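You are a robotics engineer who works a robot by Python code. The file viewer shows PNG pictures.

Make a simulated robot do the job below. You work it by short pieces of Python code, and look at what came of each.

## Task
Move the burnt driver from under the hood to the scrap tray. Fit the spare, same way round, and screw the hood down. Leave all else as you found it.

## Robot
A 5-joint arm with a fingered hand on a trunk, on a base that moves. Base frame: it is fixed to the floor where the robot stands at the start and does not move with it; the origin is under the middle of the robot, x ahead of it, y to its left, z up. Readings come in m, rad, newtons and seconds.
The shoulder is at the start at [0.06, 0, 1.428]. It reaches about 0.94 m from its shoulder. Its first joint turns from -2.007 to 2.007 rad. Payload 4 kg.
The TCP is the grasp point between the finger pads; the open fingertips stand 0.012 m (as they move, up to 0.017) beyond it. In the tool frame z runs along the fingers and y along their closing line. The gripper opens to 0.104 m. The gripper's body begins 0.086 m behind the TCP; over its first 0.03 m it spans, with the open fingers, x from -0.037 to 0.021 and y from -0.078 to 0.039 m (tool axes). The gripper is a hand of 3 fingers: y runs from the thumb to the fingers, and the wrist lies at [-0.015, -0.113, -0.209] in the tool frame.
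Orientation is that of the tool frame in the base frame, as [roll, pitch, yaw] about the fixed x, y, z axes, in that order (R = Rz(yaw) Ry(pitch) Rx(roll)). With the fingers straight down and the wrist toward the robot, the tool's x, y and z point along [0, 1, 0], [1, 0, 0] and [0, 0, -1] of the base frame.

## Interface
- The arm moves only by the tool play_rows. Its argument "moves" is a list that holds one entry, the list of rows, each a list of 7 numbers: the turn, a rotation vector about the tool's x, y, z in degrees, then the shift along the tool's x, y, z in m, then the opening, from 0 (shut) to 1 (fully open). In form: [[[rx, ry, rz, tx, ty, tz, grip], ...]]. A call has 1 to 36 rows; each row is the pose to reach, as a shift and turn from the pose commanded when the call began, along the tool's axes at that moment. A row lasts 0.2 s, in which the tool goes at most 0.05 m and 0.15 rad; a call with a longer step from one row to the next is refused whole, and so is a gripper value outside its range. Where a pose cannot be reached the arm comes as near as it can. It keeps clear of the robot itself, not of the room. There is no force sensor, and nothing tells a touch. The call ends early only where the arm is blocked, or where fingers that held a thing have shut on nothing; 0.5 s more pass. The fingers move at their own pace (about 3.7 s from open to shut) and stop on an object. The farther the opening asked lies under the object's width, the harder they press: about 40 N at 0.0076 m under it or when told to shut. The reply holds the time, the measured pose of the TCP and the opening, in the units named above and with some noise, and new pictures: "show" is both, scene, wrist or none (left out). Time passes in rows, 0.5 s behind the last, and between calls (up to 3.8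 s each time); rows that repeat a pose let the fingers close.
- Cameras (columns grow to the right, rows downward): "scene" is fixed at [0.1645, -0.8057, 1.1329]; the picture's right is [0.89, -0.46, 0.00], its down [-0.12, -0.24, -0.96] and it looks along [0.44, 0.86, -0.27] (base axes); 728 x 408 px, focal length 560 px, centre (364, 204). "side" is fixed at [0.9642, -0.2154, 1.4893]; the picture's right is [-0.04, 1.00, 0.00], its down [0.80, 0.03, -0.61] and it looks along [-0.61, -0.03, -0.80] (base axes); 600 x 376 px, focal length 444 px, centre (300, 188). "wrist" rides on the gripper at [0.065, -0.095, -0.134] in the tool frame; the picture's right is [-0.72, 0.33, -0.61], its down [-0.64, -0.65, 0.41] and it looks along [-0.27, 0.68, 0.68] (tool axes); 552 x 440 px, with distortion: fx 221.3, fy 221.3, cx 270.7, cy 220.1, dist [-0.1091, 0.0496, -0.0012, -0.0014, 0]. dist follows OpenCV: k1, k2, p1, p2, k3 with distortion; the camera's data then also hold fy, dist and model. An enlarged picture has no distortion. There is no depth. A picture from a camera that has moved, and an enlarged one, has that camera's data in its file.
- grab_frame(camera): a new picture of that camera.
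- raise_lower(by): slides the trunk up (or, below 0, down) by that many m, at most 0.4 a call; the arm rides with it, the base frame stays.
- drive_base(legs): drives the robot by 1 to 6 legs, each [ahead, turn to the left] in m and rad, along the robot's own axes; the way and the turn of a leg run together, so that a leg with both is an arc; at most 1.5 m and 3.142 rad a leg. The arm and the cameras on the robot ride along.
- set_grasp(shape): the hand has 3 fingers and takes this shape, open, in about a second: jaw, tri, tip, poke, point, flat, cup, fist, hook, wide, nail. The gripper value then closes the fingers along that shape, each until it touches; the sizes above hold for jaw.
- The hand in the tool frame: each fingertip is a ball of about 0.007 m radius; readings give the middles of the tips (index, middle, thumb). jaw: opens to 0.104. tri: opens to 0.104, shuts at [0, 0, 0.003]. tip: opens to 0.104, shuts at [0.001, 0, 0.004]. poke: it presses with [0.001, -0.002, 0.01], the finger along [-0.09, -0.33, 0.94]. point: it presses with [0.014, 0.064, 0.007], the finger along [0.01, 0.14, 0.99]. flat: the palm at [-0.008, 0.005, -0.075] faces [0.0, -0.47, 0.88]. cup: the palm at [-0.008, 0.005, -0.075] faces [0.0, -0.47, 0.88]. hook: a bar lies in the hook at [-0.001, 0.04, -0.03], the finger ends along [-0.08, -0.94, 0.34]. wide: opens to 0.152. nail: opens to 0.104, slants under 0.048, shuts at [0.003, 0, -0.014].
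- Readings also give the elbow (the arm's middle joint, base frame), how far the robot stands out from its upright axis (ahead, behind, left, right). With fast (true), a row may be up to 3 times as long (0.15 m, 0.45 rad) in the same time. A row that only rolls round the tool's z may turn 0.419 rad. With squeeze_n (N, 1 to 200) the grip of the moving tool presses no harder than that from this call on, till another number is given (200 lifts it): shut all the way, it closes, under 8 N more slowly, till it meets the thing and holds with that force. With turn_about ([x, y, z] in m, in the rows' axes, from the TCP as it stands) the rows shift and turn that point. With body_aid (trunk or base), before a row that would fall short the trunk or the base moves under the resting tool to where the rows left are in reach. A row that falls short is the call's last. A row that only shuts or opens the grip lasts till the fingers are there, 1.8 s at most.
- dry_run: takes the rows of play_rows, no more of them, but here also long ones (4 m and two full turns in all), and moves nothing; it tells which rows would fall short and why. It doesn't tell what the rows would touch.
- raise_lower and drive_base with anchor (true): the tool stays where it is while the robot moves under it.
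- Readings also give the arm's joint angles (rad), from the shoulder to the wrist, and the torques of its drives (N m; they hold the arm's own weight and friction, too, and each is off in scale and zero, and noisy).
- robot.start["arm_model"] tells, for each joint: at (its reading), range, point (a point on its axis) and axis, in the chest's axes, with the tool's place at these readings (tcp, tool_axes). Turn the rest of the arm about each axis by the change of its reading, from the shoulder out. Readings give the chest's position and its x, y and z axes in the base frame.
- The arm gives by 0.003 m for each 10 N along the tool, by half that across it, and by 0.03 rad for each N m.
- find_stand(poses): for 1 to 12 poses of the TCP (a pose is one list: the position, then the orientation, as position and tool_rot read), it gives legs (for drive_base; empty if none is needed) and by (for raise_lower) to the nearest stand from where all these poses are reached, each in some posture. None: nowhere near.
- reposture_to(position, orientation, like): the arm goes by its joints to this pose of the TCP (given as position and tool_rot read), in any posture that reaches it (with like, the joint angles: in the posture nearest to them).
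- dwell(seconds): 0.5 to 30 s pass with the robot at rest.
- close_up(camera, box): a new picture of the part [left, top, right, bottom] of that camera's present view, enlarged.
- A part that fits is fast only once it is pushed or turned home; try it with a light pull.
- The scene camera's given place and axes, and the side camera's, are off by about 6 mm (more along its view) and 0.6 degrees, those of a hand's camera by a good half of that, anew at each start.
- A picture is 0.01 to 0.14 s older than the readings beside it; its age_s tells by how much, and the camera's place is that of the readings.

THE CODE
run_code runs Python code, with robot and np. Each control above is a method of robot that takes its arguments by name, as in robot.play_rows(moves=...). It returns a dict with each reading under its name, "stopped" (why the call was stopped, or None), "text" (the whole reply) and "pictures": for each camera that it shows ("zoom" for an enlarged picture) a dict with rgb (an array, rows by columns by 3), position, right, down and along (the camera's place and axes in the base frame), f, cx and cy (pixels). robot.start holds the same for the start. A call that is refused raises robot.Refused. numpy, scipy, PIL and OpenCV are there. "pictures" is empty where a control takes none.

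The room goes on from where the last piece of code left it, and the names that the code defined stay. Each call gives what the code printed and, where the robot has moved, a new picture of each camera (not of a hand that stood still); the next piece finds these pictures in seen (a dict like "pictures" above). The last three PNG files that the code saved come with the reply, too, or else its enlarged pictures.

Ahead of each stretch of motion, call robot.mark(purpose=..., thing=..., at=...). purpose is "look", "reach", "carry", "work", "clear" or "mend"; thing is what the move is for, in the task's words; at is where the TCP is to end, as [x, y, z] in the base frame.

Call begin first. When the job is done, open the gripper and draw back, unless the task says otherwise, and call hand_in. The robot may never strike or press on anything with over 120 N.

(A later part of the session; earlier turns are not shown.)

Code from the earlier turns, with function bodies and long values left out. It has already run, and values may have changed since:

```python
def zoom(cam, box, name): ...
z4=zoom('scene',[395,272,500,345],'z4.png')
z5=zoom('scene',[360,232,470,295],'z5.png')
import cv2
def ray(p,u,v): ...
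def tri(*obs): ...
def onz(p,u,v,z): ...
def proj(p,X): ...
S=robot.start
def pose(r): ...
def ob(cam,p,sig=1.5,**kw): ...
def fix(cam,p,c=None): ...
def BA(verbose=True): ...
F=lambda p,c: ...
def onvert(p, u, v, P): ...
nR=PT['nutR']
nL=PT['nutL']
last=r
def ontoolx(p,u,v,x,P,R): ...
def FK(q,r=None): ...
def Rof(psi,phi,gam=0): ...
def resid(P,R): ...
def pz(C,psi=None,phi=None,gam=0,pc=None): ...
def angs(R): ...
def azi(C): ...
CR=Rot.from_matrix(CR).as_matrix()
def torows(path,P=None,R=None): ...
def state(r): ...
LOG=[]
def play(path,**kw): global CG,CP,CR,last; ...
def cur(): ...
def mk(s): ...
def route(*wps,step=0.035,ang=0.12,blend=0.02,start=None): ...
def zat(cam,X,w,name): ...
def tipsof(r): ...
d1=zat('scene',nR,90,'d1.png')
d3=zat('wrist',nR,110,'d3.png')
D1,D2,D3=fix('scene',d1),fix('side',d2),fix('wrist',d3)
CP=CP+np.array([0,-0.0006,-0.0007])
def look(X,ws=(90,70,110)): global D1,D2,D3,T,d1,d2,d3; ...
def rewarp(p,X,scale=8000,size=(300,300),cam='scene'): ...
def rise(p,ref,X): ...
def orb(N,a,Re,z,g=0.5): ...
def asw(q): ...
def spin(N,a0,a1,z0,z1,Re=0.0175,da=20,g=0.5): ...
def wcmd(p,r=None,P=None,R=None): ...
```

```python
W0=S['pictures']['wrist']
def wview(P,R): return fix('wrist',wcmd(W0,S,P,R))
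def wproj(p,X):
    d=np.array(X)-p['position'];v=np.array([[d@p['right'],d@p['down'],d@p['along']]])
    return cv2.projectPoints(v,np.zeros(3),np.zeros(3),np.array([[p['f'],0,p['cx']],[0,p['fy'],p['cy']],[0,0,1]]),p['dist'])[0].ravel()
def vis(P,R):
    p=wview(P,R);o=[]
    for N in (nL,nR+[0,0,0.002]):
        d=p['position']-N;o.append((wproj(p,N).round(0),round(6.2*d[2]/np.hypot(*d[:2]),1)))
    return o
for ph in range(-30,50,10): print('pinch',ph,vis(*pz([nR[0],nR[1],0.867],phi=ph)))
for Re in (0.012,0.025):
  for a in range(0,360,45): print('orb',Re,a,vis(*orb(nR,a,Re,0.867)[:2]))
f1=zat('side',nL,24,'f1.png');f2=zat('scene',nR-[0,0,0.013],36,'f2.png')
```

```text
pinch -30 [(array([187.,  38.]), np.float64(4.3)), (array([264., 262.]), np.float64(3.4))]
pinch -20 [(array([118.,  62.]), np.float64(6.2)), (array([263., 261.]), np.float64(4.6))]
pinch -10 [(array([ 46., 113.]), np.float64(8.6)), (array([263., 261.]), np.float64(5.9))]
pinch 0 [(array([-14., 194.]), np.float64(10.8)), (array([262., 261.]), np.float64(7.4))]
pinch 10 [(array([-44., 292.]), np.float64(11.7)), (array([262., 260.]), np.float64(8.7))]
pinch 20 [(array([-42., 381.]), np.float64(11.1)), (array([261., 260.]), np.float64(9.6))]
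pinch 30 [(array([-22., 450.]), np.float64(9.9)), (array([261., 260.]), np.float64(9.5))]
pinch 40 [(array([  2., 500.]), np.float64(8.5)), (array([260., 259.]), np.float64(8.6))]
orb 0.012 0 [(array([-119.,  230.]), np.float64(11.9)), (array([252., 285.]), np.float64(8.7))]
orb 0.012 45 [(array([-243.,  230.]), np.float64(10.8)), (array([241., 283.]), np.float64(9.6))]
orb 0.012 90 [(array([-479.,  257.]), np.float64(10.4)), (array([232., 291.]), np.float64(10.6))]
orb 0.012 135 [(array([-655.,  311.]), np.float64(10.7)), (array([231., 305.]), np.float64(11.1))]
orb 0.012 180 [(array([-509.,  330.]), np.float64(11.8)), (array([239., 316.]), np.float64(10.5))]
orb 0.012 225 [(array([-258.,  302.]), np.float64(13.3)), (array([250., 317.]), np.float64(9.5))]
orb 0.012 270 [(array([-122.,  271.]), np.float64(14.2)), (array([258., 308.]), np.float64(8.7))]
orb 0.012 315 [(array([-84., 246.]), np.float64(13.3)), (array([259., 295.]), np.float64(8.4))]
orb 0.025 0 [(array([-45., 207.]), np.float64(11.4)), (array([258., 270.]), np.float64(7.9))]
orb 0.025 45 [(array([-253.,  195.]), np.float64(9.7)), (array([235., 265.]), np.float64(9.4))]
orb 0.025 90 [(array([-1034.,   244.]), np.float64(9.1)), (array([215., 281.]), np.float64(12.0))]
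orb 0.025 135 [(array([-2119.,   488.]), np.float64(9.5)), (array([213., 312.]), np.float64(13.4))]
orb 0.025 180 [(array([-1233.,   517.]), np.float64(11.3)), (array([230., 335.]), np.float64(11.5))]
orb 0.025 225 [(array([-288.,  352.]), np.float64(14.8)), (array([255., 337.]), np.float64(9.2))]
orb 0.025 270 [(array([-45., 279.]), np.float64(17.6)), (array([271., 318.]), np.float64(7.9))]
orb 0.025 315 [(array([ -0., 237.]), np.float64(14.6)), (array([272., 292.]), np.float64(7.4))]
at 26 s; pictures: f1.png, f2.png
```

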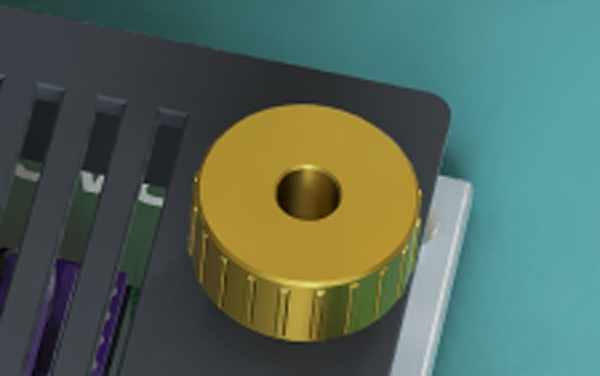

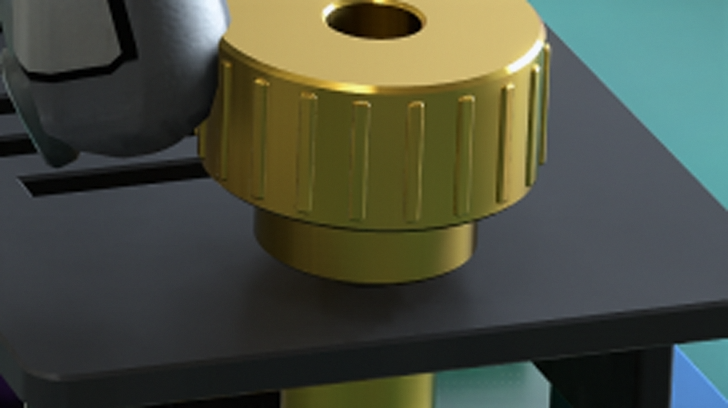

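```python
q=orb(nR,312,0.036,0.869);print(vis(*q[:2]))
robot.mark(purpose='look',thing='stud inside the left thumb nut',at=[float(x) for x in q[0]])
r=play([orb(nR,335,0.022,0.8675),q])
f1=zat('wrist',nL,70,'f1.png');d1=zat('scene',nR,90,None);print(rise(d1,z4,nR))
```

```text
[(array([ 44., 237.]), np.float64(16.0)), (array([282., 292.]), np.float64(6.9))]
t 27.0 stop None open 0.0491 pinch [ 0.5215 -0.3018  0.8708] angs [-34.7  -0.2   0. ] err mm [-1.4 -1.7  2.6] deg [-0.12  0.13 -0.08]
   tips [0.0006 0.0335 0.0042] [ 0.0005 -0.0313  0.0028] q [0.607, 1.463, 0.0, 1.517, 0.0, -0.483, -0.003] tau [-0.03, -24.96, -0.53, -1.3, 0.37, -0.49, -0.18]
(1.86, 0.05, 0.99)
at 27 s; pictures: scene, wrist, side, f1.png
```

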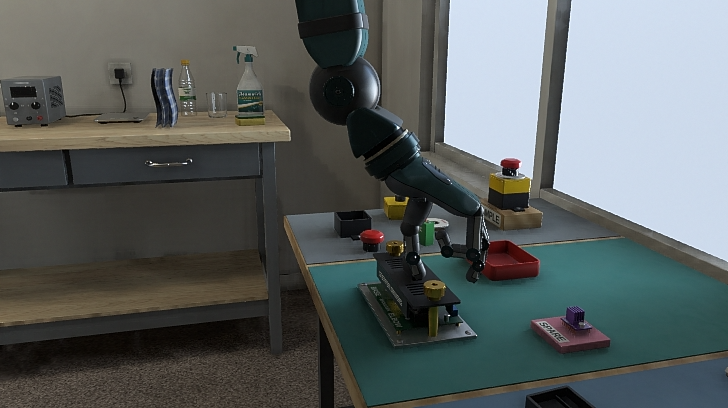

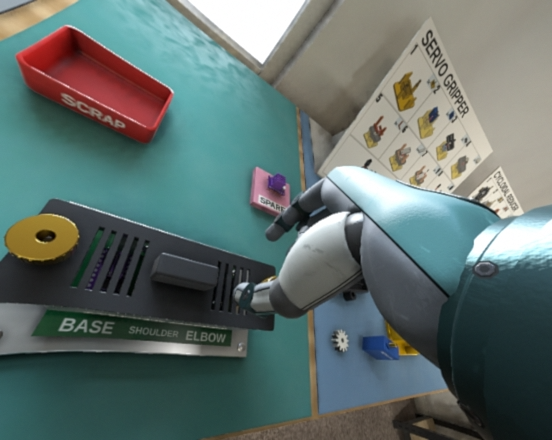

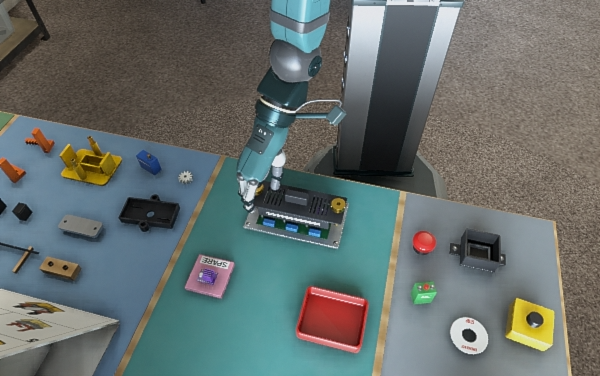

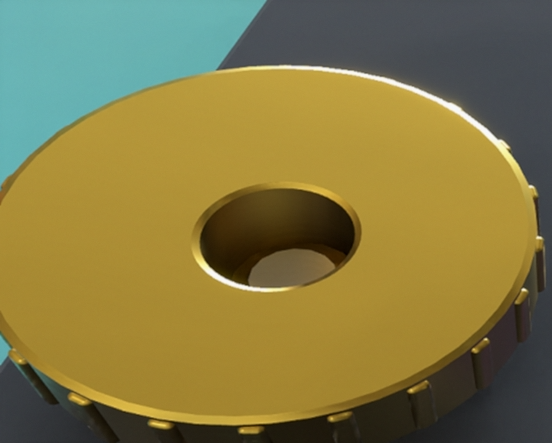

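```python
F1=fix('wrist',wcmd(f1));c=onz(F1,277,237,nL[2]);print(c,nL)
for dz in (0.006,0.007,0.008,0.009,0.010,0.011):
    print(dz,proj(F1,c-[0,0,dz]),[round(1000*np.linalg.norm((onz(F1,u,v,nL[2]-dz)-c)[:2]),2) for u,v in [(248,277),(265,256),(297,248),(322,254),(335,267)]])
print('bore',[round(1000*np.linalg.norm((onz(F1,u,v,nL[2]-0.0004)-c)[:2]),2) for u,v in [(200,247),(286,188),(355,232),(270,287)]])
```

```text
[ 0.5276 -0.1711  0.8683] [ 0.528  -0.1718  0.8683]
0.006 [288.6218 269.721 ] [np.float64(1.79), np.float64(1.46), np.float64(1.51), np.float64(1.77), np.float64(2.08)]
0.007 [290.4352 274.9369] [np.float64(1.85), np.float64(1.8), np.float64(1.86), np.float64(1.94), np.float64(2.04)]
0.008 [292.2256 280.0866] [np.float64(1.99), np.float64(2.16), np.float64(2.22), np.float64(2.16), np.float64(2.07)]
0.009 [293.9934 285.1714] [np.float64(2.18), np.float64(2.52), np.float64(2.59), np.float64(2.42), np.float64(2.17)]
0.01 [295.739  290.1926] [np.float64(2.42), np.float64(2.89), np.float64(2.97), np.float64(2.72), np.float64(2.32)]
0.011 [297.4629 295.1513] [np.float64(2.69), np.float64(3.26), np.float64(3.34), np.float64(3.03), np.float64(2.52)]
bore [np.float64(3.23), np.float64(3.42), np.float64(3.35), np.float64(3.12)]
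at 27 s; pictures: none, as the robot has not moved
```

```python
robot.mark(purpose='work',thing='right thumb nut: unscrew',at=[float(x) for x in orb(nR,350,0.0115,0.868)[0]])
h=1.9;first=True
while True:
    z=0.8645+h/1000
    path=spin(nR,-10,350,z,z+0.001,Re=0.0115)
    if first: path=[orb(nR,-35,0.022,z+0.001),orb(nR,-10,0.013,z)]+path;first=False
    r=play(path)
    d1=zat('scene',nR,90,None);m=rise(d1,z4,nR);print('rise',m)
    dh=m[0]-h;h=m[0]
    if dh<0.4 or h>4.6 or abs(m[1])>0.25 or m[2]<0.85: break
look(nR,(90,70,70))
```

```text
t 31.5 stop None open 0.0578 pinch [ 0.5125 -0.3281  0.8679] angs [-37.3  -0.    0.2] err mm [-0.5  0.6  1.6] deg [ 0.12  0.16 -0.  ]
   tips [0.0006 0.0335 0.0042] [-0.005  -0.0392  0.0034] q [0.653, 1.485, 0.0, 1.454, 0.0, -0.438, -0.002] tau [0.06, -28.98, -0.56, -3.2, 0.37, -1.15, -0.09]
rise (2.74, 0.06, 0.99)
t 35.6 stop None open 0.056 pinch [ 0.5124 -0.3257  0.8675] angs [-37.2  -0.2   0. ] err mm [-3.   1.3  0.6] deg [-0.12  0.13  0.06]
   tips [0.0006 0.0335 0.0042] [ 0.0007 -0.0376  0.0037] q [0.653, 1.482, 0.0, 1.463, 0.0, -0.449, -0.003] tau [2.12, -29.62, -0.54, -3.61, 0.37, -1.31, -0.32]
rise (3.43, 0.09, 0.98)
t 39.7 stop None open 0.0552 pinch [ 0.5113 -0.3276  0.8683] angs [-37.3  -0.1   0.3] err mm [-3.   1.   0.2] deg [ 0.07  0.28 -0.06]
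   tips [0.0006 0.0335 0.0042] [-0.0033 -0.0372  0.0029] q [0.651, 1.482, 0.0, 1.461, 0.0, -0.44, -0.002] tau [-0.28, -30.91, -0.49, -4.49, 0.37, -1.58, -0.03]
rise (4.62, 1.64, 0.92)
scene tips [756. 238. 245. 200.] X [368.5 207.2]
side tips [123. 365. 349. 136.] X [302.  195.4]
wrist tips [ 446. -168.  233.  401.] X [279.5 223.9]
at 40 s; pictures: scene, wrist, side, d1.png, d2.png, d3.png
```

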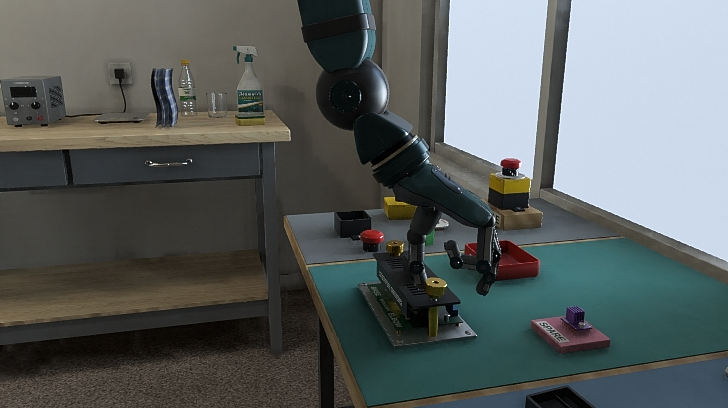

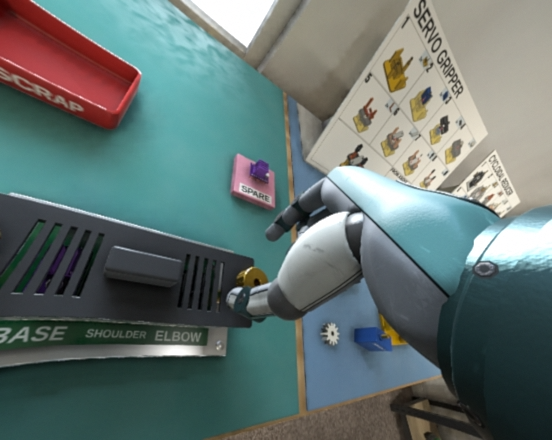

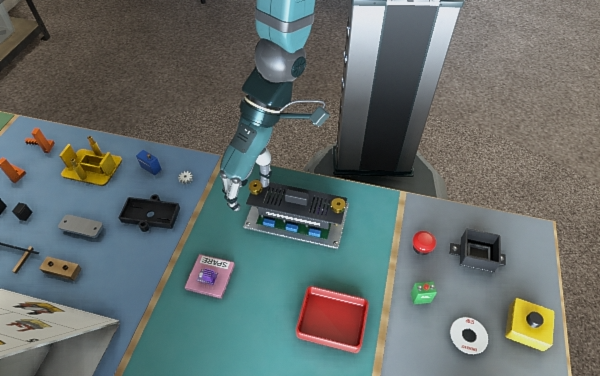

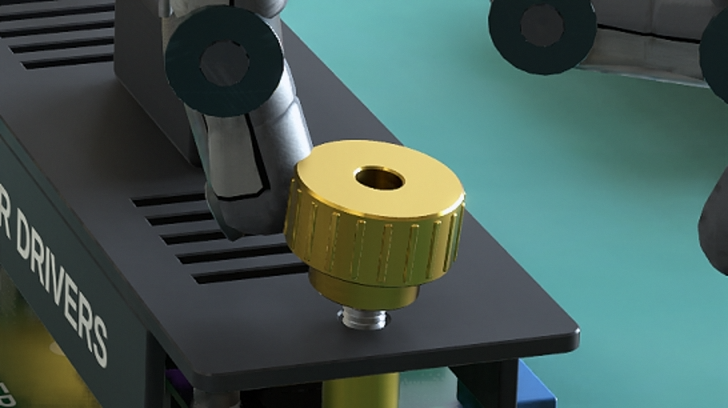

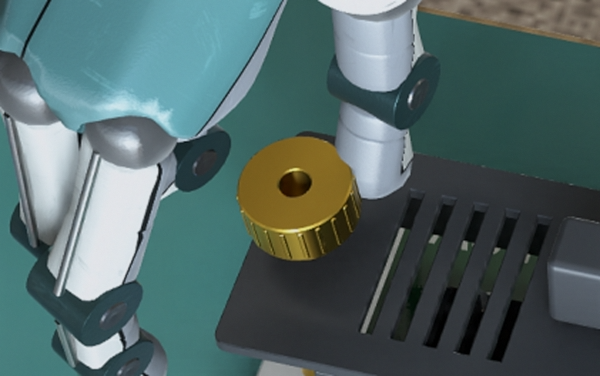

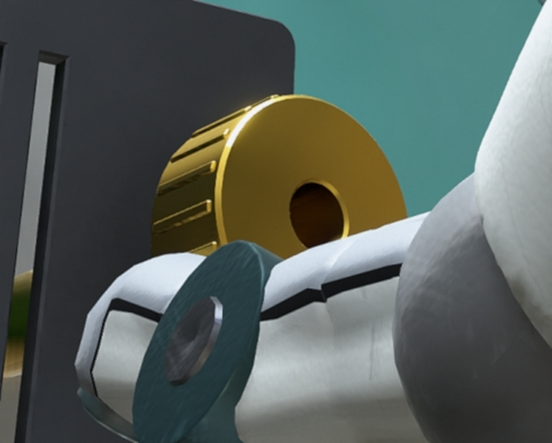

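```python
PC=np.array([0.0013,-0.001,0.0027])
robot.mark(purpose='reach',thing='right thumb nut',at=[float(nR[0]),float(nR[1]),0.8707])
path=[mk([nR[0]+0.008,nR[1]-0.006,0.8683,0,0,0.47]),mk([nR[0],nR[1],0.868,0,0,0.42]),mk([nR[0],nR[1],0.868,0,0,0.36])]
r=play(path,squeeze_n=12)
look(nR,(90,70,70));print(rise(d1,z4,nR))
```

```text
t 41.9 stop None open 0.0386 pinch [ 0.4972 -0.3189  0.8675] angs [-37.4  -0.2   0. ] err mm [ 0.6 -2.   0.5] deg [-0.12  0.13  0.19]
   tips [0.0007 0.026  0.0042] [-0.0001 -0.0279  0.0032] q [0.658, 1.461, 0.0, 1.538, 0.0, -0.501, -0.007] tau [0.36, -25.46, -0.6, -1.04, 0.36, -0.51, -0.18]
scene tips [574. 236. 188. 202.] X [368.5 207.2]
side tips [199. 281. 375. 115.] X [302.  195.4]
wrist tips [381.  36. 195. 457.] X [278.8 222.4]
(4.01, 0.05, 0.98)
at 42 s; pictures: scene, wrist, side, d1.png, d2.png, d3.png
```

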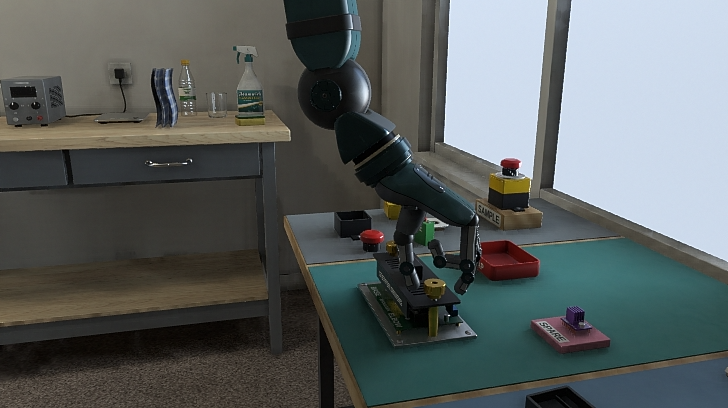

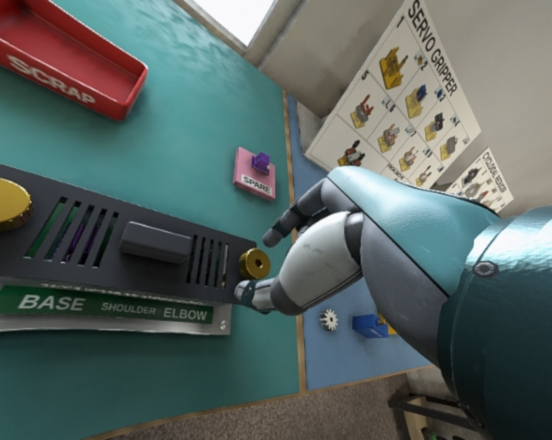

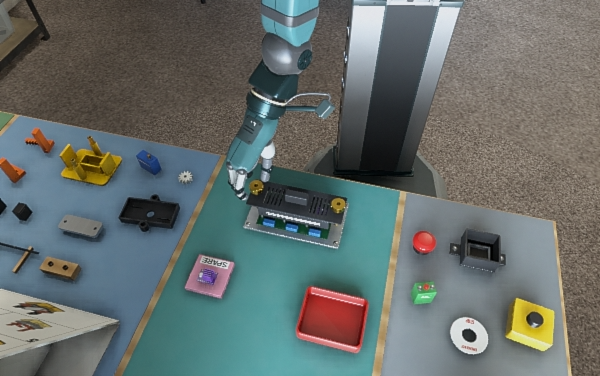

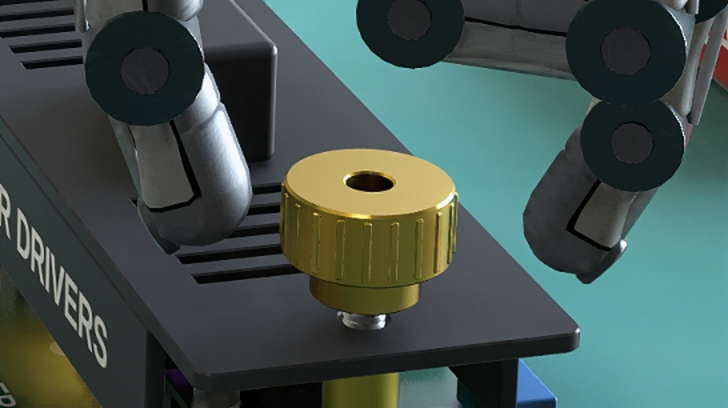

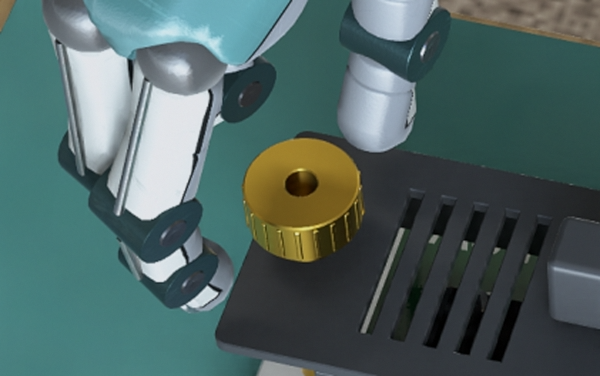

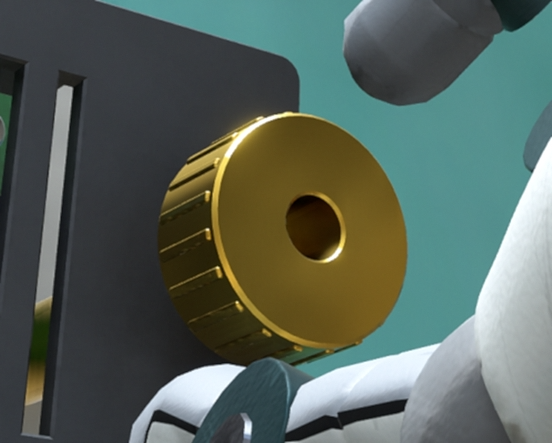

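```python
ti=tri((D2,200,275),(D1,577,222));tt=tri((D2,375,117),(D1,198,190));print(ti,tt,(ti[0]+tt[0])/2)
print('in tool',CR.T@(ti[0]-CP),CR.T@(tt[0]-CP))
print('nut',tri((D2,301,182),(D1,369,180)))
Wc=fix('wrist',wcmd(d3));print('nut by wrist(cmd)',onz(Wc,316,227,nR[2]+0.004))
print(FK(last['joint angles'],last)[0]-CP)
print([((FK(l[3]['joint angles'],l[3])[0]-l[0])*1000).round(1) for l in LOG])
```

```text
(array([ 0.5192, -0.3347,  0.8692]), [0.0003, 0.0003]) (array([ 0.4772, -0.3027,  0.8696]), [0.0, 0.0]) [ 0.4982 -0.3187  0.8694]
in tool [-0.0001  0.0278  0.0015] [-0.0004 -0.025   0.0011]
nut (array([ 0.4971, -0.316 ,  0.8724]), [0.0001, 0.0001])
nut by wrist(cmd) [ 0.495  -0.3151  0.8722]
[ 0.0002 -0.0022  0.0017]
[array([1.5, 0.9, 1.7]), array([ 0.3, -0.3, -0.3]), array([-0.3, -1.1,  0.4]), array([-0.5, -0.8,  0.5]), array([-0.1, -1.3,  0.2]), array([-1.1,  0.5, -0.4]), array([-1.2,  0.4,  0.9]), array([-2.1, -0.4,  1.1]), array([-2.6, -0.8,  2.4]), array([-1.8, -0.8,  0.3]), array([-2.5,  0.2,  0.5]), array([-2.5,  1.8, -0.5]), array([ 0.2, -2.2,  1.7])]
at 42 s; pictures: none, as the robot has not moved
```

```python
CP=CP+np.array([0.0007,-0.0013,0.0009])
r=play([mk([nR[0],nR[1],0.868,0,0,0.3]),mk([nR[0],nR[1],0.868,0,0,0.12])],squeeze_n=12)
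def uv(u,v,z=0):
    return np.array([u*UX[0]+v*VX[0],u*UX[1]+v*VX[1],z])
VX=(nL-nR)*[1,1,0];VX/=np.linalg.norm(VX);UX=np.array([VX[1],-VX[0],0]);print(UX,np.degrees(np.arctan2(UX[1],UX[0])))
parkR=uv(0.55,-0.265,0.8152);print(parkR)
robot.mark(purpose='carry',thing='right thumb nut',at=[float(x) for x in pz(parkR,phi=0)[0]])
r=play([mk([nR[0],nR[1],z,0,0,0.12]) for z in (0.870,0.874,0.880)])
look(nR+[0,0,0.008],(90,70,70))
```

```text
t 43.4 stop None open 0.0232 pinch [ 0.4954 -0.3162  0.8675] angs [-37.3  -0.2   0.1] err mm [-0.1  0.3 -0.2] deg [-0.09  0.26  0.25]
   tips [0.0008 0.0142 0.0029] [-0.001  -0.0183  0.0032] q [0.656, 1.466, 0.0, 1.539, 0.0, -0.506, -0.005] tau [0.43, -27.2, -0.55, -1.86, 0.36, -0.89, -0.16]
[ 0.9781 -0.2083  0.    ] -12.025656497590662
[ 0.4827 -0.3738  0.8152]
t 44.4 stop None open 0.0192 pinch [ 0.4981 -0.3171  0.8794] angs [-37.3  -0.2   0. ] err mm [0.1 0.4 0.4] deg [-0.16  0.17  0.25]
   tips [0.0012 0.0168 0.0041] [ 0.0002 -0.0158  0.0032] q [0.654, 1.429, 0.0, 1.574, 0.0, -0.51, -0.005] tau [0.62, -25.77, -0.6, -0.79, 0.39, -0.53, -0.19]
scene tips [499. 197. 263. 176.] X [370.5 206.7]
side tips [247. 234. 353. 131.] X [307.3 188.8]
wrist tips [354.  85. 254. 336.] X [282.1 219.3]
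at 44 s; pictures: scene, wrist, side, d1.png, d2.png, d3.png
```

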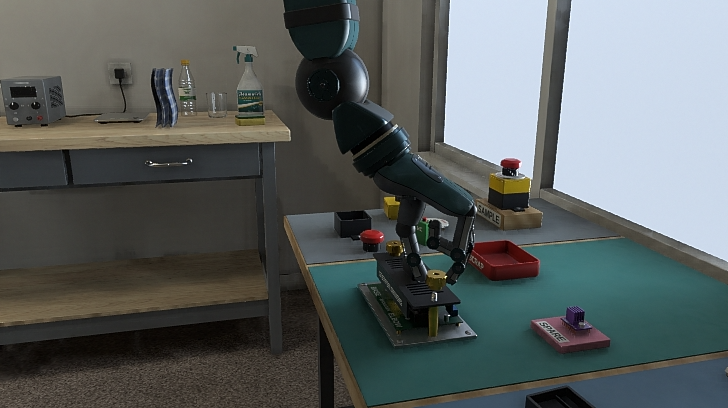

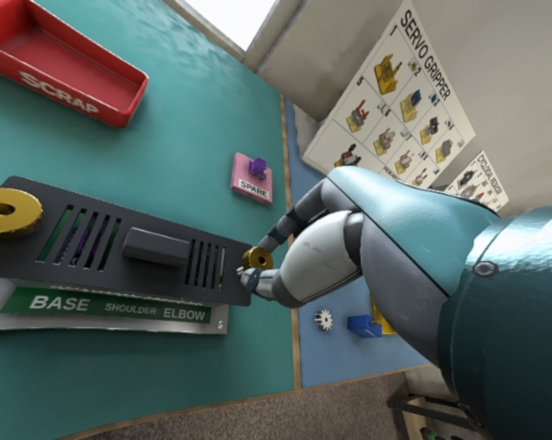

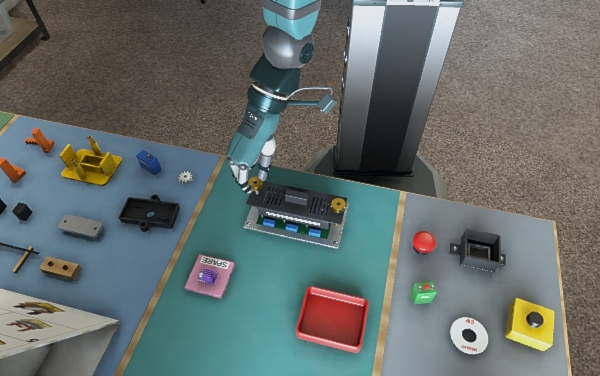

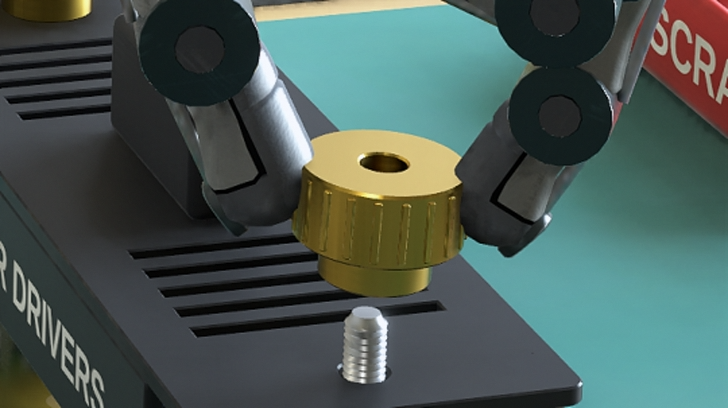

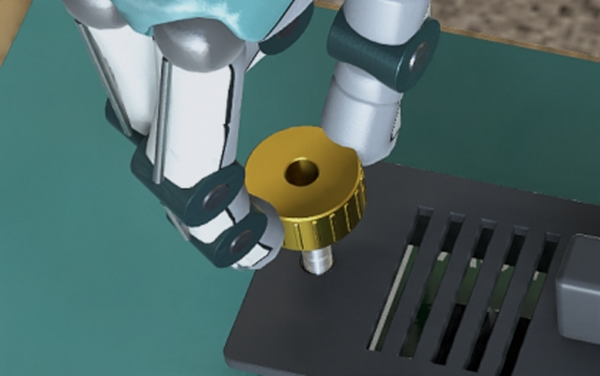

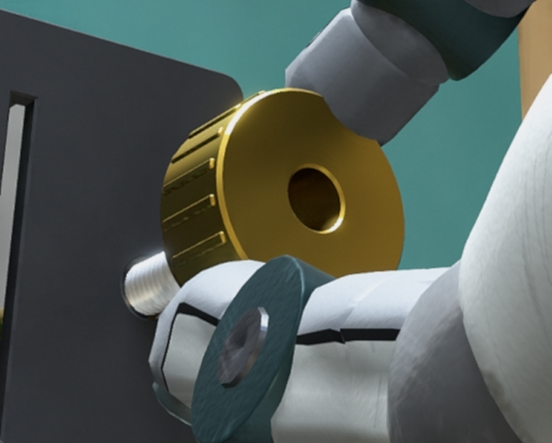

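```python
top=tri((D1,384,162),(D2,301,172));print(top,'stud top',onvert(D1,366,313,nR))
hz=0.880-(top[0][2]-0.017);print('pinch above nut bottom',hz)
parkR[2]=0.8022+hz
path=route([parkR[0]+0.002,parkR[1]+0.004,0.886,0,0,0.12],[parkR[0],parkR[1],parkR[2]+0.004,0,0,0.12],step=0.025,blend=0.025)+[mk([*parkR,0,0,0.12])]
r=play(path)
look(parkR,(90,70,70))
```

```text
(array([ 0.4984, -0.3168,  0.8831]), [0.0002, 0.0002]) stud top (np.float64(-0.00010248832111535831), np.float64(0.8601582974321695))
pinch above nut bottom 0.01391604057868856
t 46.0 stop None open 0.0195 pinch [ 0.4821 -0.3763  0.8164] angs [-43.   -0.1   0. ] err mm [-0.7 -1.3  1.1] deg [-0.06  0.1   0.13]
   tips [0.0009 0.016  0.0038] [ 0.     -0.0163  0.0031] q [0.756, 1.644, 0.0, 1.271, 0.0, -0.419, -0.005] tau [0.82, -24.19, -0.55, -1.29, 0.38, -0.53, -0.24]
scene tips [503. 233. 253. 195.] X [370.  205.9]
side tips [238. 233. 349. 145.] X [305.2 192.3]
wrist tips [349. 107. 246. 358.] X [278.6 221.9]
at 46 s; pictures: scene, wrist, side, d1.png, d2.png, d3.png
```

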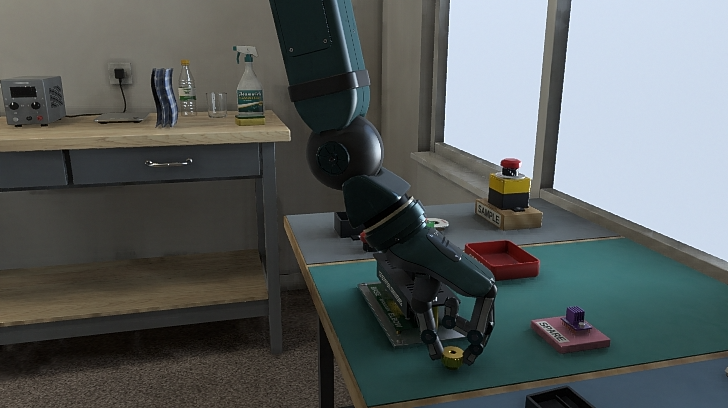

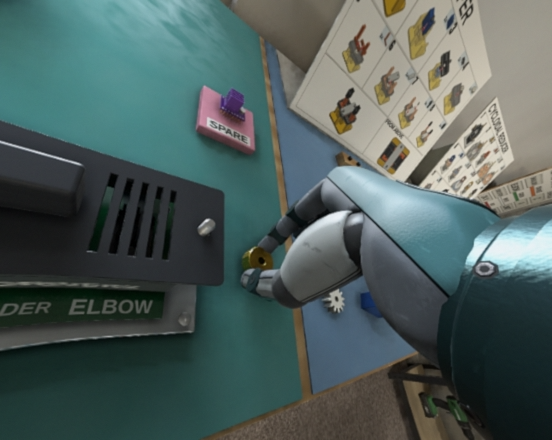

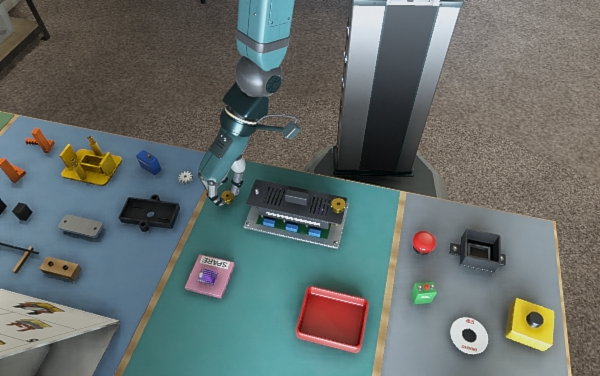

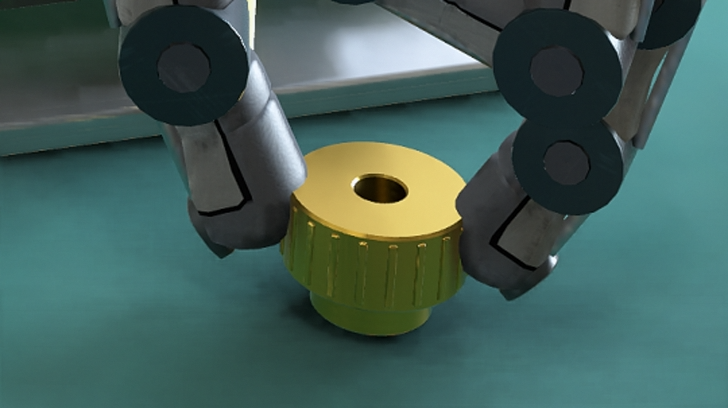

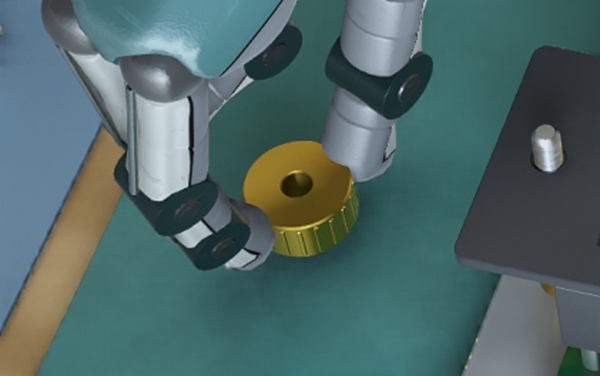

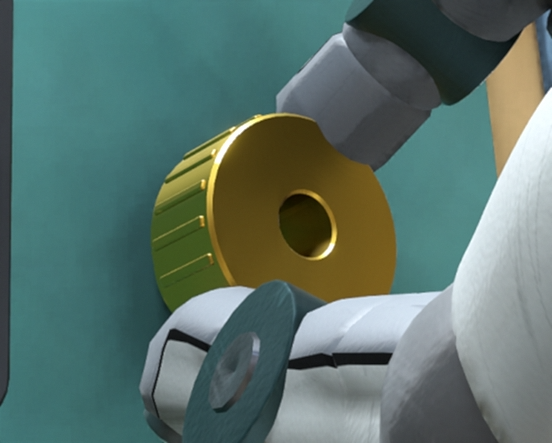

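```python
top=tri((D1,380,188),(D2,297,185));print(top)
dz=float(np.clip(top[0][2]-0.8195,0,0.002));parkR[2]-=dz
robot.mark(purpose='clear',thing='right thumb nut',at=[float(parkR[0]),float(parkR[1]),0.89])
r=play([mk([*parkR,0,0,0.24]),mk([*parkR,0,0,0.36])])
robot.mark(purpose='reach',thing='left thumb nut of the hood',at=[float(x) for x in pz([nL[0],nL[1],0.8645],phi=27)[0]])
path=route([parkR[0],parkR[1],0.90,0,0,0.38],[nL[0],nL[1],0.898,27,0,0.38],[nL[0],nL[1],0.8645,27,0,0.38],blend=0.022)
r=play(path)
look(nL,(90,70,80))
```

```text
(array([ 0.4831, -0.3751,  0.8194]), [0.0, 0.0])
t 47.4 stop None open 0.0373 pinch [ 0.4814 -0.3778  0.8159] angs [-43.   -0.1   0. ] err mm [-1.2 -2.4  0.9] deg [-0.06  0.1   0.13]
   tips [0.     0.0259 0.0042] [ 0.0001 -0.0259  0.0034] q [0.756, 1.648, 0.0, 1.267, 0.0, -0.419, -0.005] tau [0.39, -26.02, -0.57, -1.5, 0.37, -0.58, -0.17]
t 49.9 stop None open 0.0399 pinch [ 0.5286 -0.1728  0.8612] angs [-55.4  26.8   0.1] err mm [ 1.1  0.  -2.4] deg [-0.04  0.2   0.06]
   tips [-0.0001  0.0274  0.0033] [ 0.0002 -0.0283  0.0027] q [0.426, 1.539, 0.0, 1.693, 0.0, -0.867, 0.702] tau [0.29, -23.13, -0.59, 0.38, 0.39, -0.71, -0.24]
scene tips [518. 278. 226. 220.] X [364.3 208.4]
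side tips [182. 280. 409. 156.] X [303.9 194.5]
wrist tips [346.  80. 178. 454.] X [279.  223.5]
at 50 s; pictures: scene, wrist, side, d1.png, d2.png, d3.png
```

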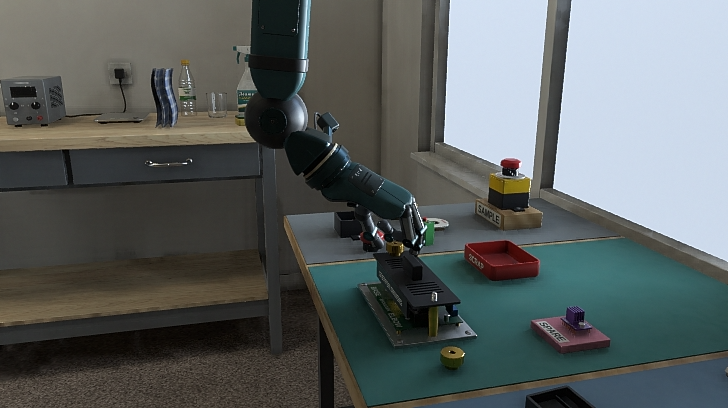

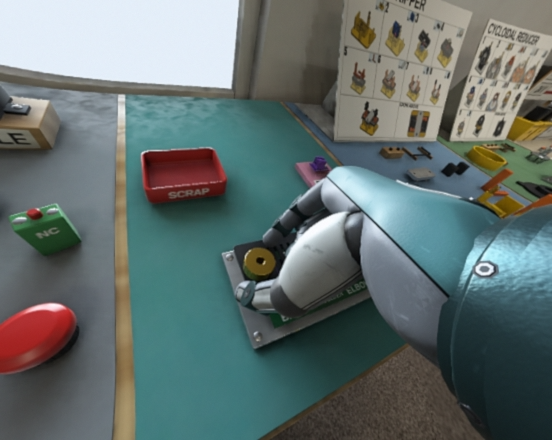

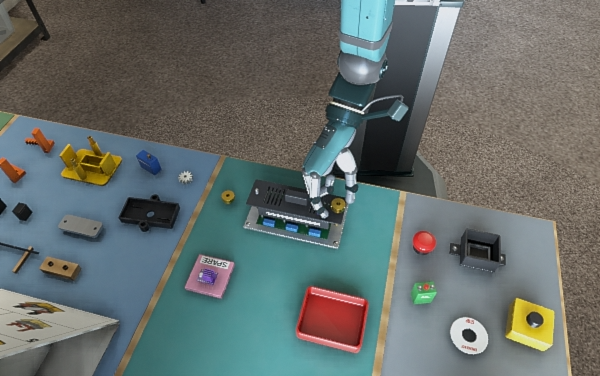

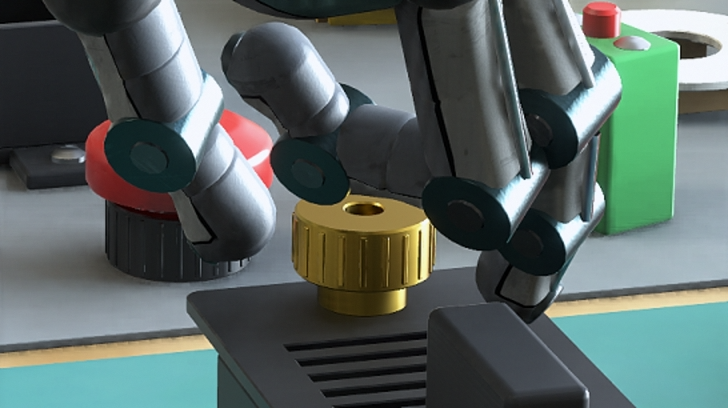

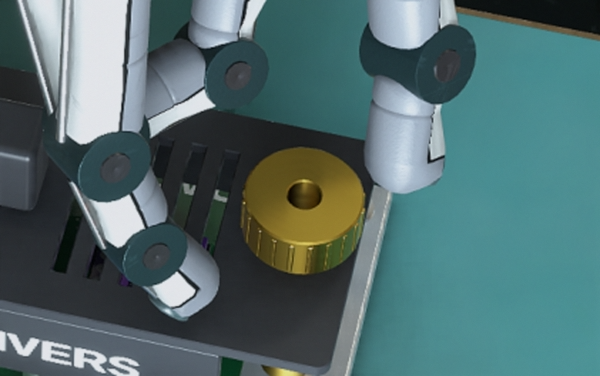

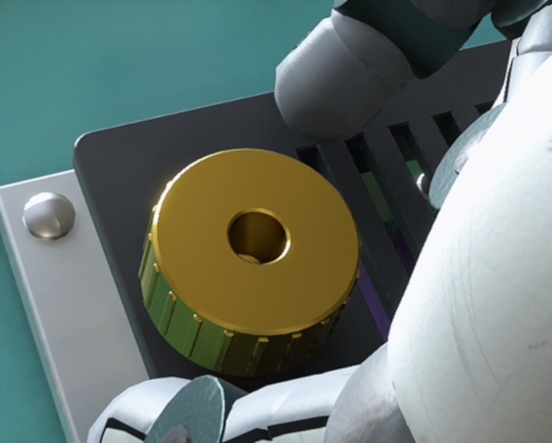

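```python
refL=z5
GZ=0.8652
r=play([mk([nL[0],nL[1],GZ,27,0,0.3]),mk([nL[0],nL[1],GZ,27,0,0.12])],squeeze_n=20)
robot.mark(purpose='work',thing='left thumb nut: unscrew',at=[float(x) for x in orb(nL,350,0.0115,0.868)[0]])
r=play(route([nL[0],nL[1],GZ-0.0005,-24,0,0.12],ang=0.13))
d1=zat('scene',nL,90,None);print('rise',rise(d1,refL,nL))
def to_orbit(N,z,a=-10):
    end=asw(orb(N,a,0.020,z));s=cur();s[5]=0.36
    path=[mk(s)]+route(end,start=s,ang=0.13)
    return [(p,R,max(g,0.5 if i>0 else 0.36)) for i,(p,R,g) in enumerate(path)]
r=play(to_orbit(nL,0.865)+[orb(nL,-5,0.013,0.865)]+spin(nL,-10,350,0.865,0.866,Re=0.0115))
look(nL,(90,70,80));print('rise',rise(d1,refL,nL))
```

```text
t 51.6 stop None open 0.0213 pinch [ 0.5272 -0.1721  0.8631] angs [-55.4  26.8   0.1] err mm [ 0.9 -1.  -1.9] deg [-0.04  0.2   0.06]
   tips [0.0013 0.0133 0.0035] [-0.0006 -0.0183  0.0014] q [0.426, 1.538, 0.0, 1.696, 0.0, -0.871, 0.702] tau [0.5, -24.7, -0.53, 0.36, 0.35, -0.83, -0.17]
t 54.6 stop None open 0.019 pinch [ 0.5265 -0.1736  0.8645] angs [  9.4 -24.    0.1] err mm [-1.3  0.4 -0.8] deg [-0.02  0.08  0.15]
   tips [0.     0.0144 0.0039] [-0.0016 -0.0174  0.002 ] q [0.332, 1.485, 0.0, 1.695, 0.0, -0.791, -0.639] tau [0.09, -23.28, -0.5, 0.75, 0.37, -0.51, -0.23]
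rise (0.19, -0.09, 0.92)
t 61.1 stop None open 0.0551 pinch [ 0.5445 -0.1784  0.8652] angs [-21.6  -0.1   0. ] err mm [-2.6  0.2  0. ] deg [-0.09  0.07  0.06]
   tips [0.0002 0.0326 0.0038] [-0.0018 -0.0383  0.0032] q [0.379, 1.461, 0.0, 1.604, 0.0, -0.567, -0.003] tau [1.04, -27.81, -0.56, -2.38, 0.37, -1.17, -0.12]
scene tips [668. 216. 262. 229.] X [364.3 208.4]
side tips [208. 413. 330. 135.] X [303.9 194.5]
wrist tips [ 410. -112.  207.  378.] X [280.  220.6]
rise (1.04, -0.04, 0.97)
at 61 s; pictures: scene, wrist, side, d1.png, d2.png, d3.png
```

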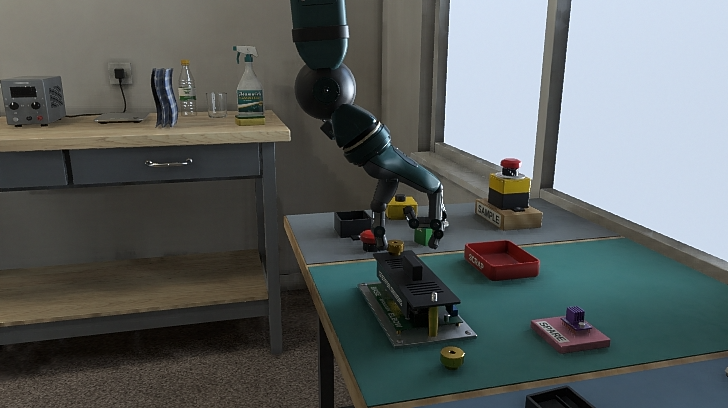

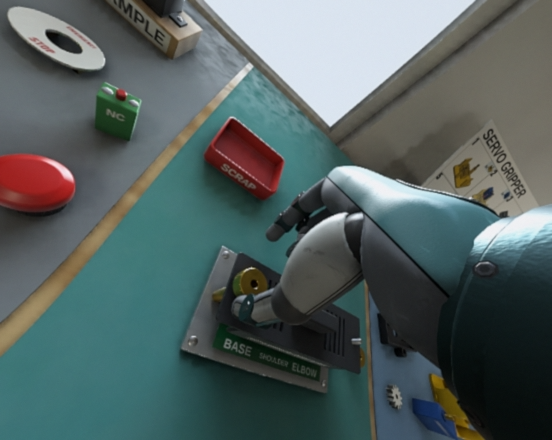

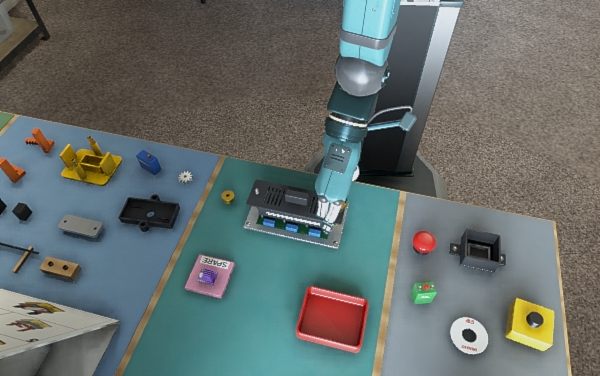

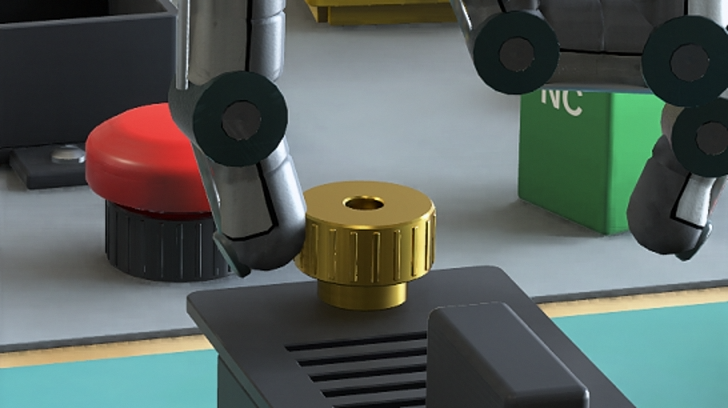

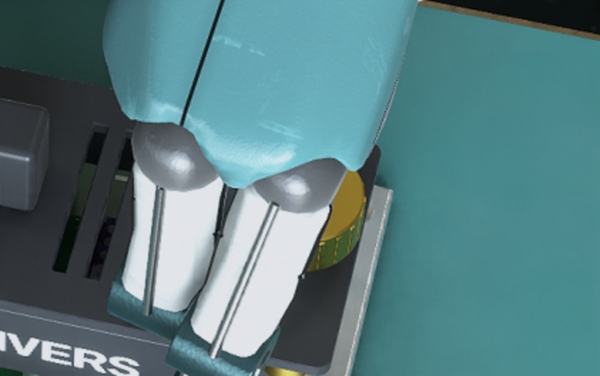

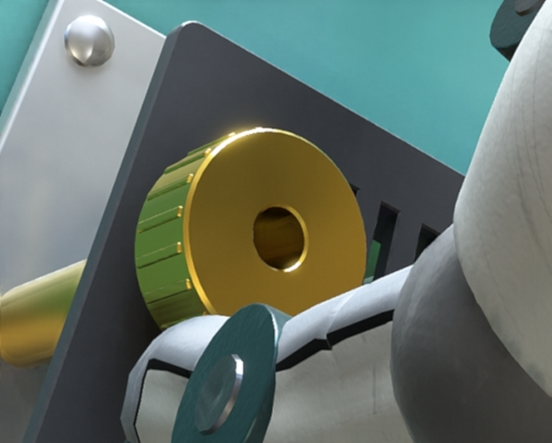

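```python
r=play(spin(nL,-10,710,0.866,0.8677,Re=0.0115))
d1=zat('scene',nL,90,None);m=rise(d1,refL,nL);print('rise',m);h=m[0]
if h<3.9 and abs(m[1])<0.3:
    r=play(spin(nL,-10,350,0.8677,0.8683,Re=0.0115))
look(nL,(90,70,80));print('rise',rise(d1,refL,nL))
```

```text
t 68.8 stop None open 0.0556 pinch [ 0.5444 -0.179   0.8687] angs [-21.7  -0.1   0.3] err mm [-2.7  0.5  1.7] deg [0.04 0.27 0.01]
   tips [0.0002 0.0326 0.0038] [-0.0034 -0.0375  0.003 ] q [0.38, 1.452, 0.0, 1.609, 0.0, -0.562, -0.002] tau [0.09, -28.09, -0.58, -2.6, 0.36, -1.33, -0.09]
rise (2.8, 0.02, 0.97)
t 72.9 stop None open 0.0551 pinch [ 0.5448 -0.1783  0.8668] angs [-21.9  -0.   -0.2] err mm [-3.   0.  -0.5] deg [-0.08 -0.19 -0.17]
   tips [0.0002 0.0326 0.0038] [-0.0006 -0.0371  0.0035] q [0.38, 1.457, 0.0, 1.611, 0.0, -0.572, 0.0] tau [1.01, -27.79, -0.53, -2.35, 0.38, -1.15, -0.25]
scene tips [667. 206. 267. 219.] X [364.3 208.4]
side tips [207. 405. 333. 137.] X [303.9 194.5]
wrist tips [ 420. -118.  209.  362.] X [278.9 218.4]
rise (3.5, -0.03, 0.96)
at 73 s; pictures: scene, wrist, side, d1.png, d2.png, d3.png
```

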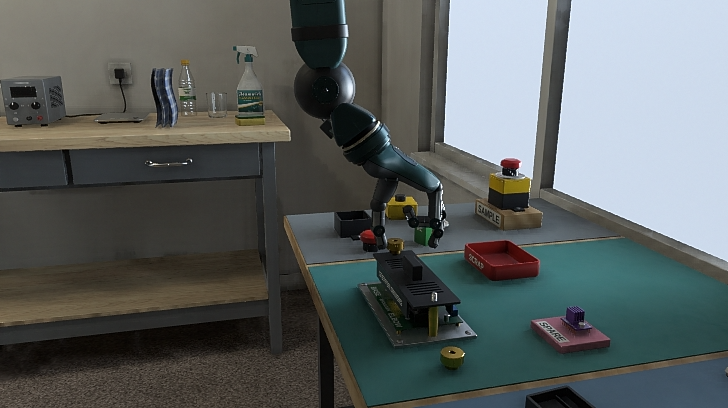

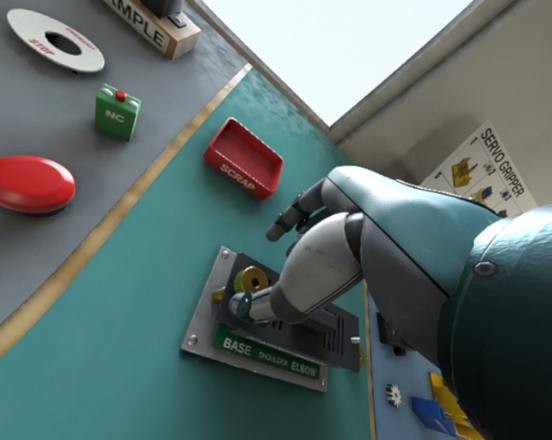

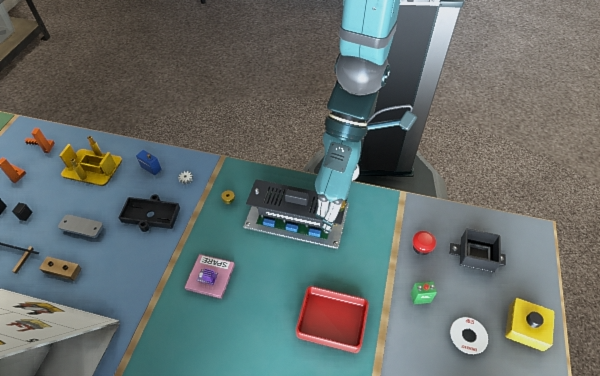

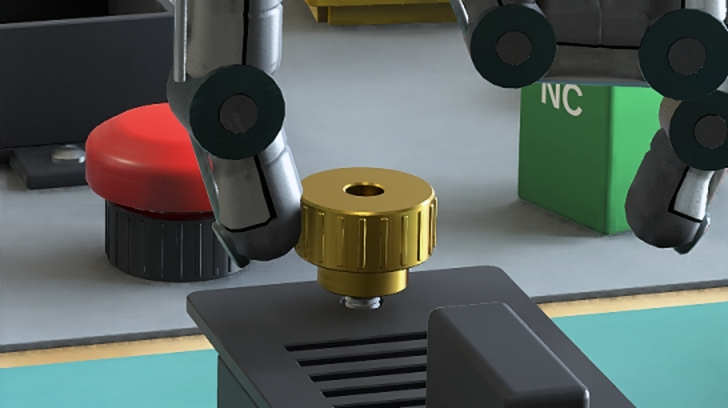

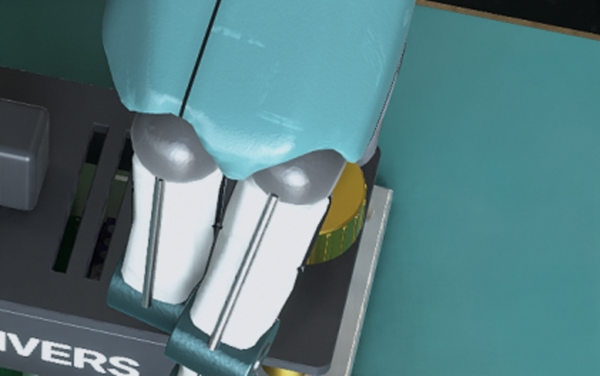

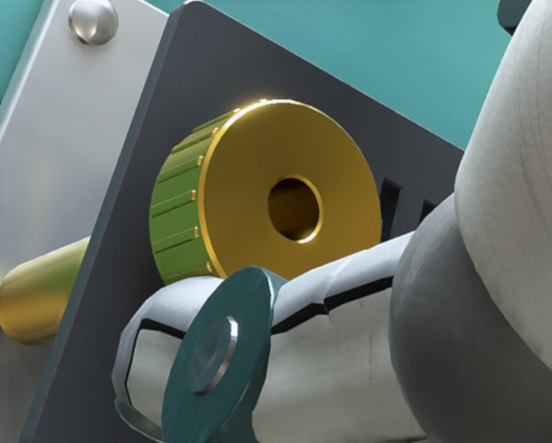

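```python
r=play(spin(nL,-10,350,0.8683,0.8688,Re=0.0115))
look(nL,(90,70,80));print('rise',rise(d1,refL,nL))
```

```text
t 77.0 stop None open 0.0535 pinch [ 0.5449 -0.1766  0.8687] angs [-21.7   0.    0.1] err mm [-3.9  1.6  0.6] deg [0.05 0.14 0.01]
   tips [0.0002 0.0326 0.0038] [ 0.0002 -0.0354  0.0031] q [0.38, 1.452, 0.0, 1.616, 0.0, -0.569, -0.002] tau [0.47, -28.57, -0.53, -2.82, 0.38, -1.32, -0.16]
scene tips [658. 197. 267. 203.] X [364.3 208.4]
side tips [216. 398. 342. 134.] X [303.9 194.5]
wrist tips [ 422. -115.  212.  344.] X [283.2 218.6]
rise (4.71, 1.29, 0.87)
at 77 s; pictures: scene, wrist, side, d1.png, d2.png, d3.png
```

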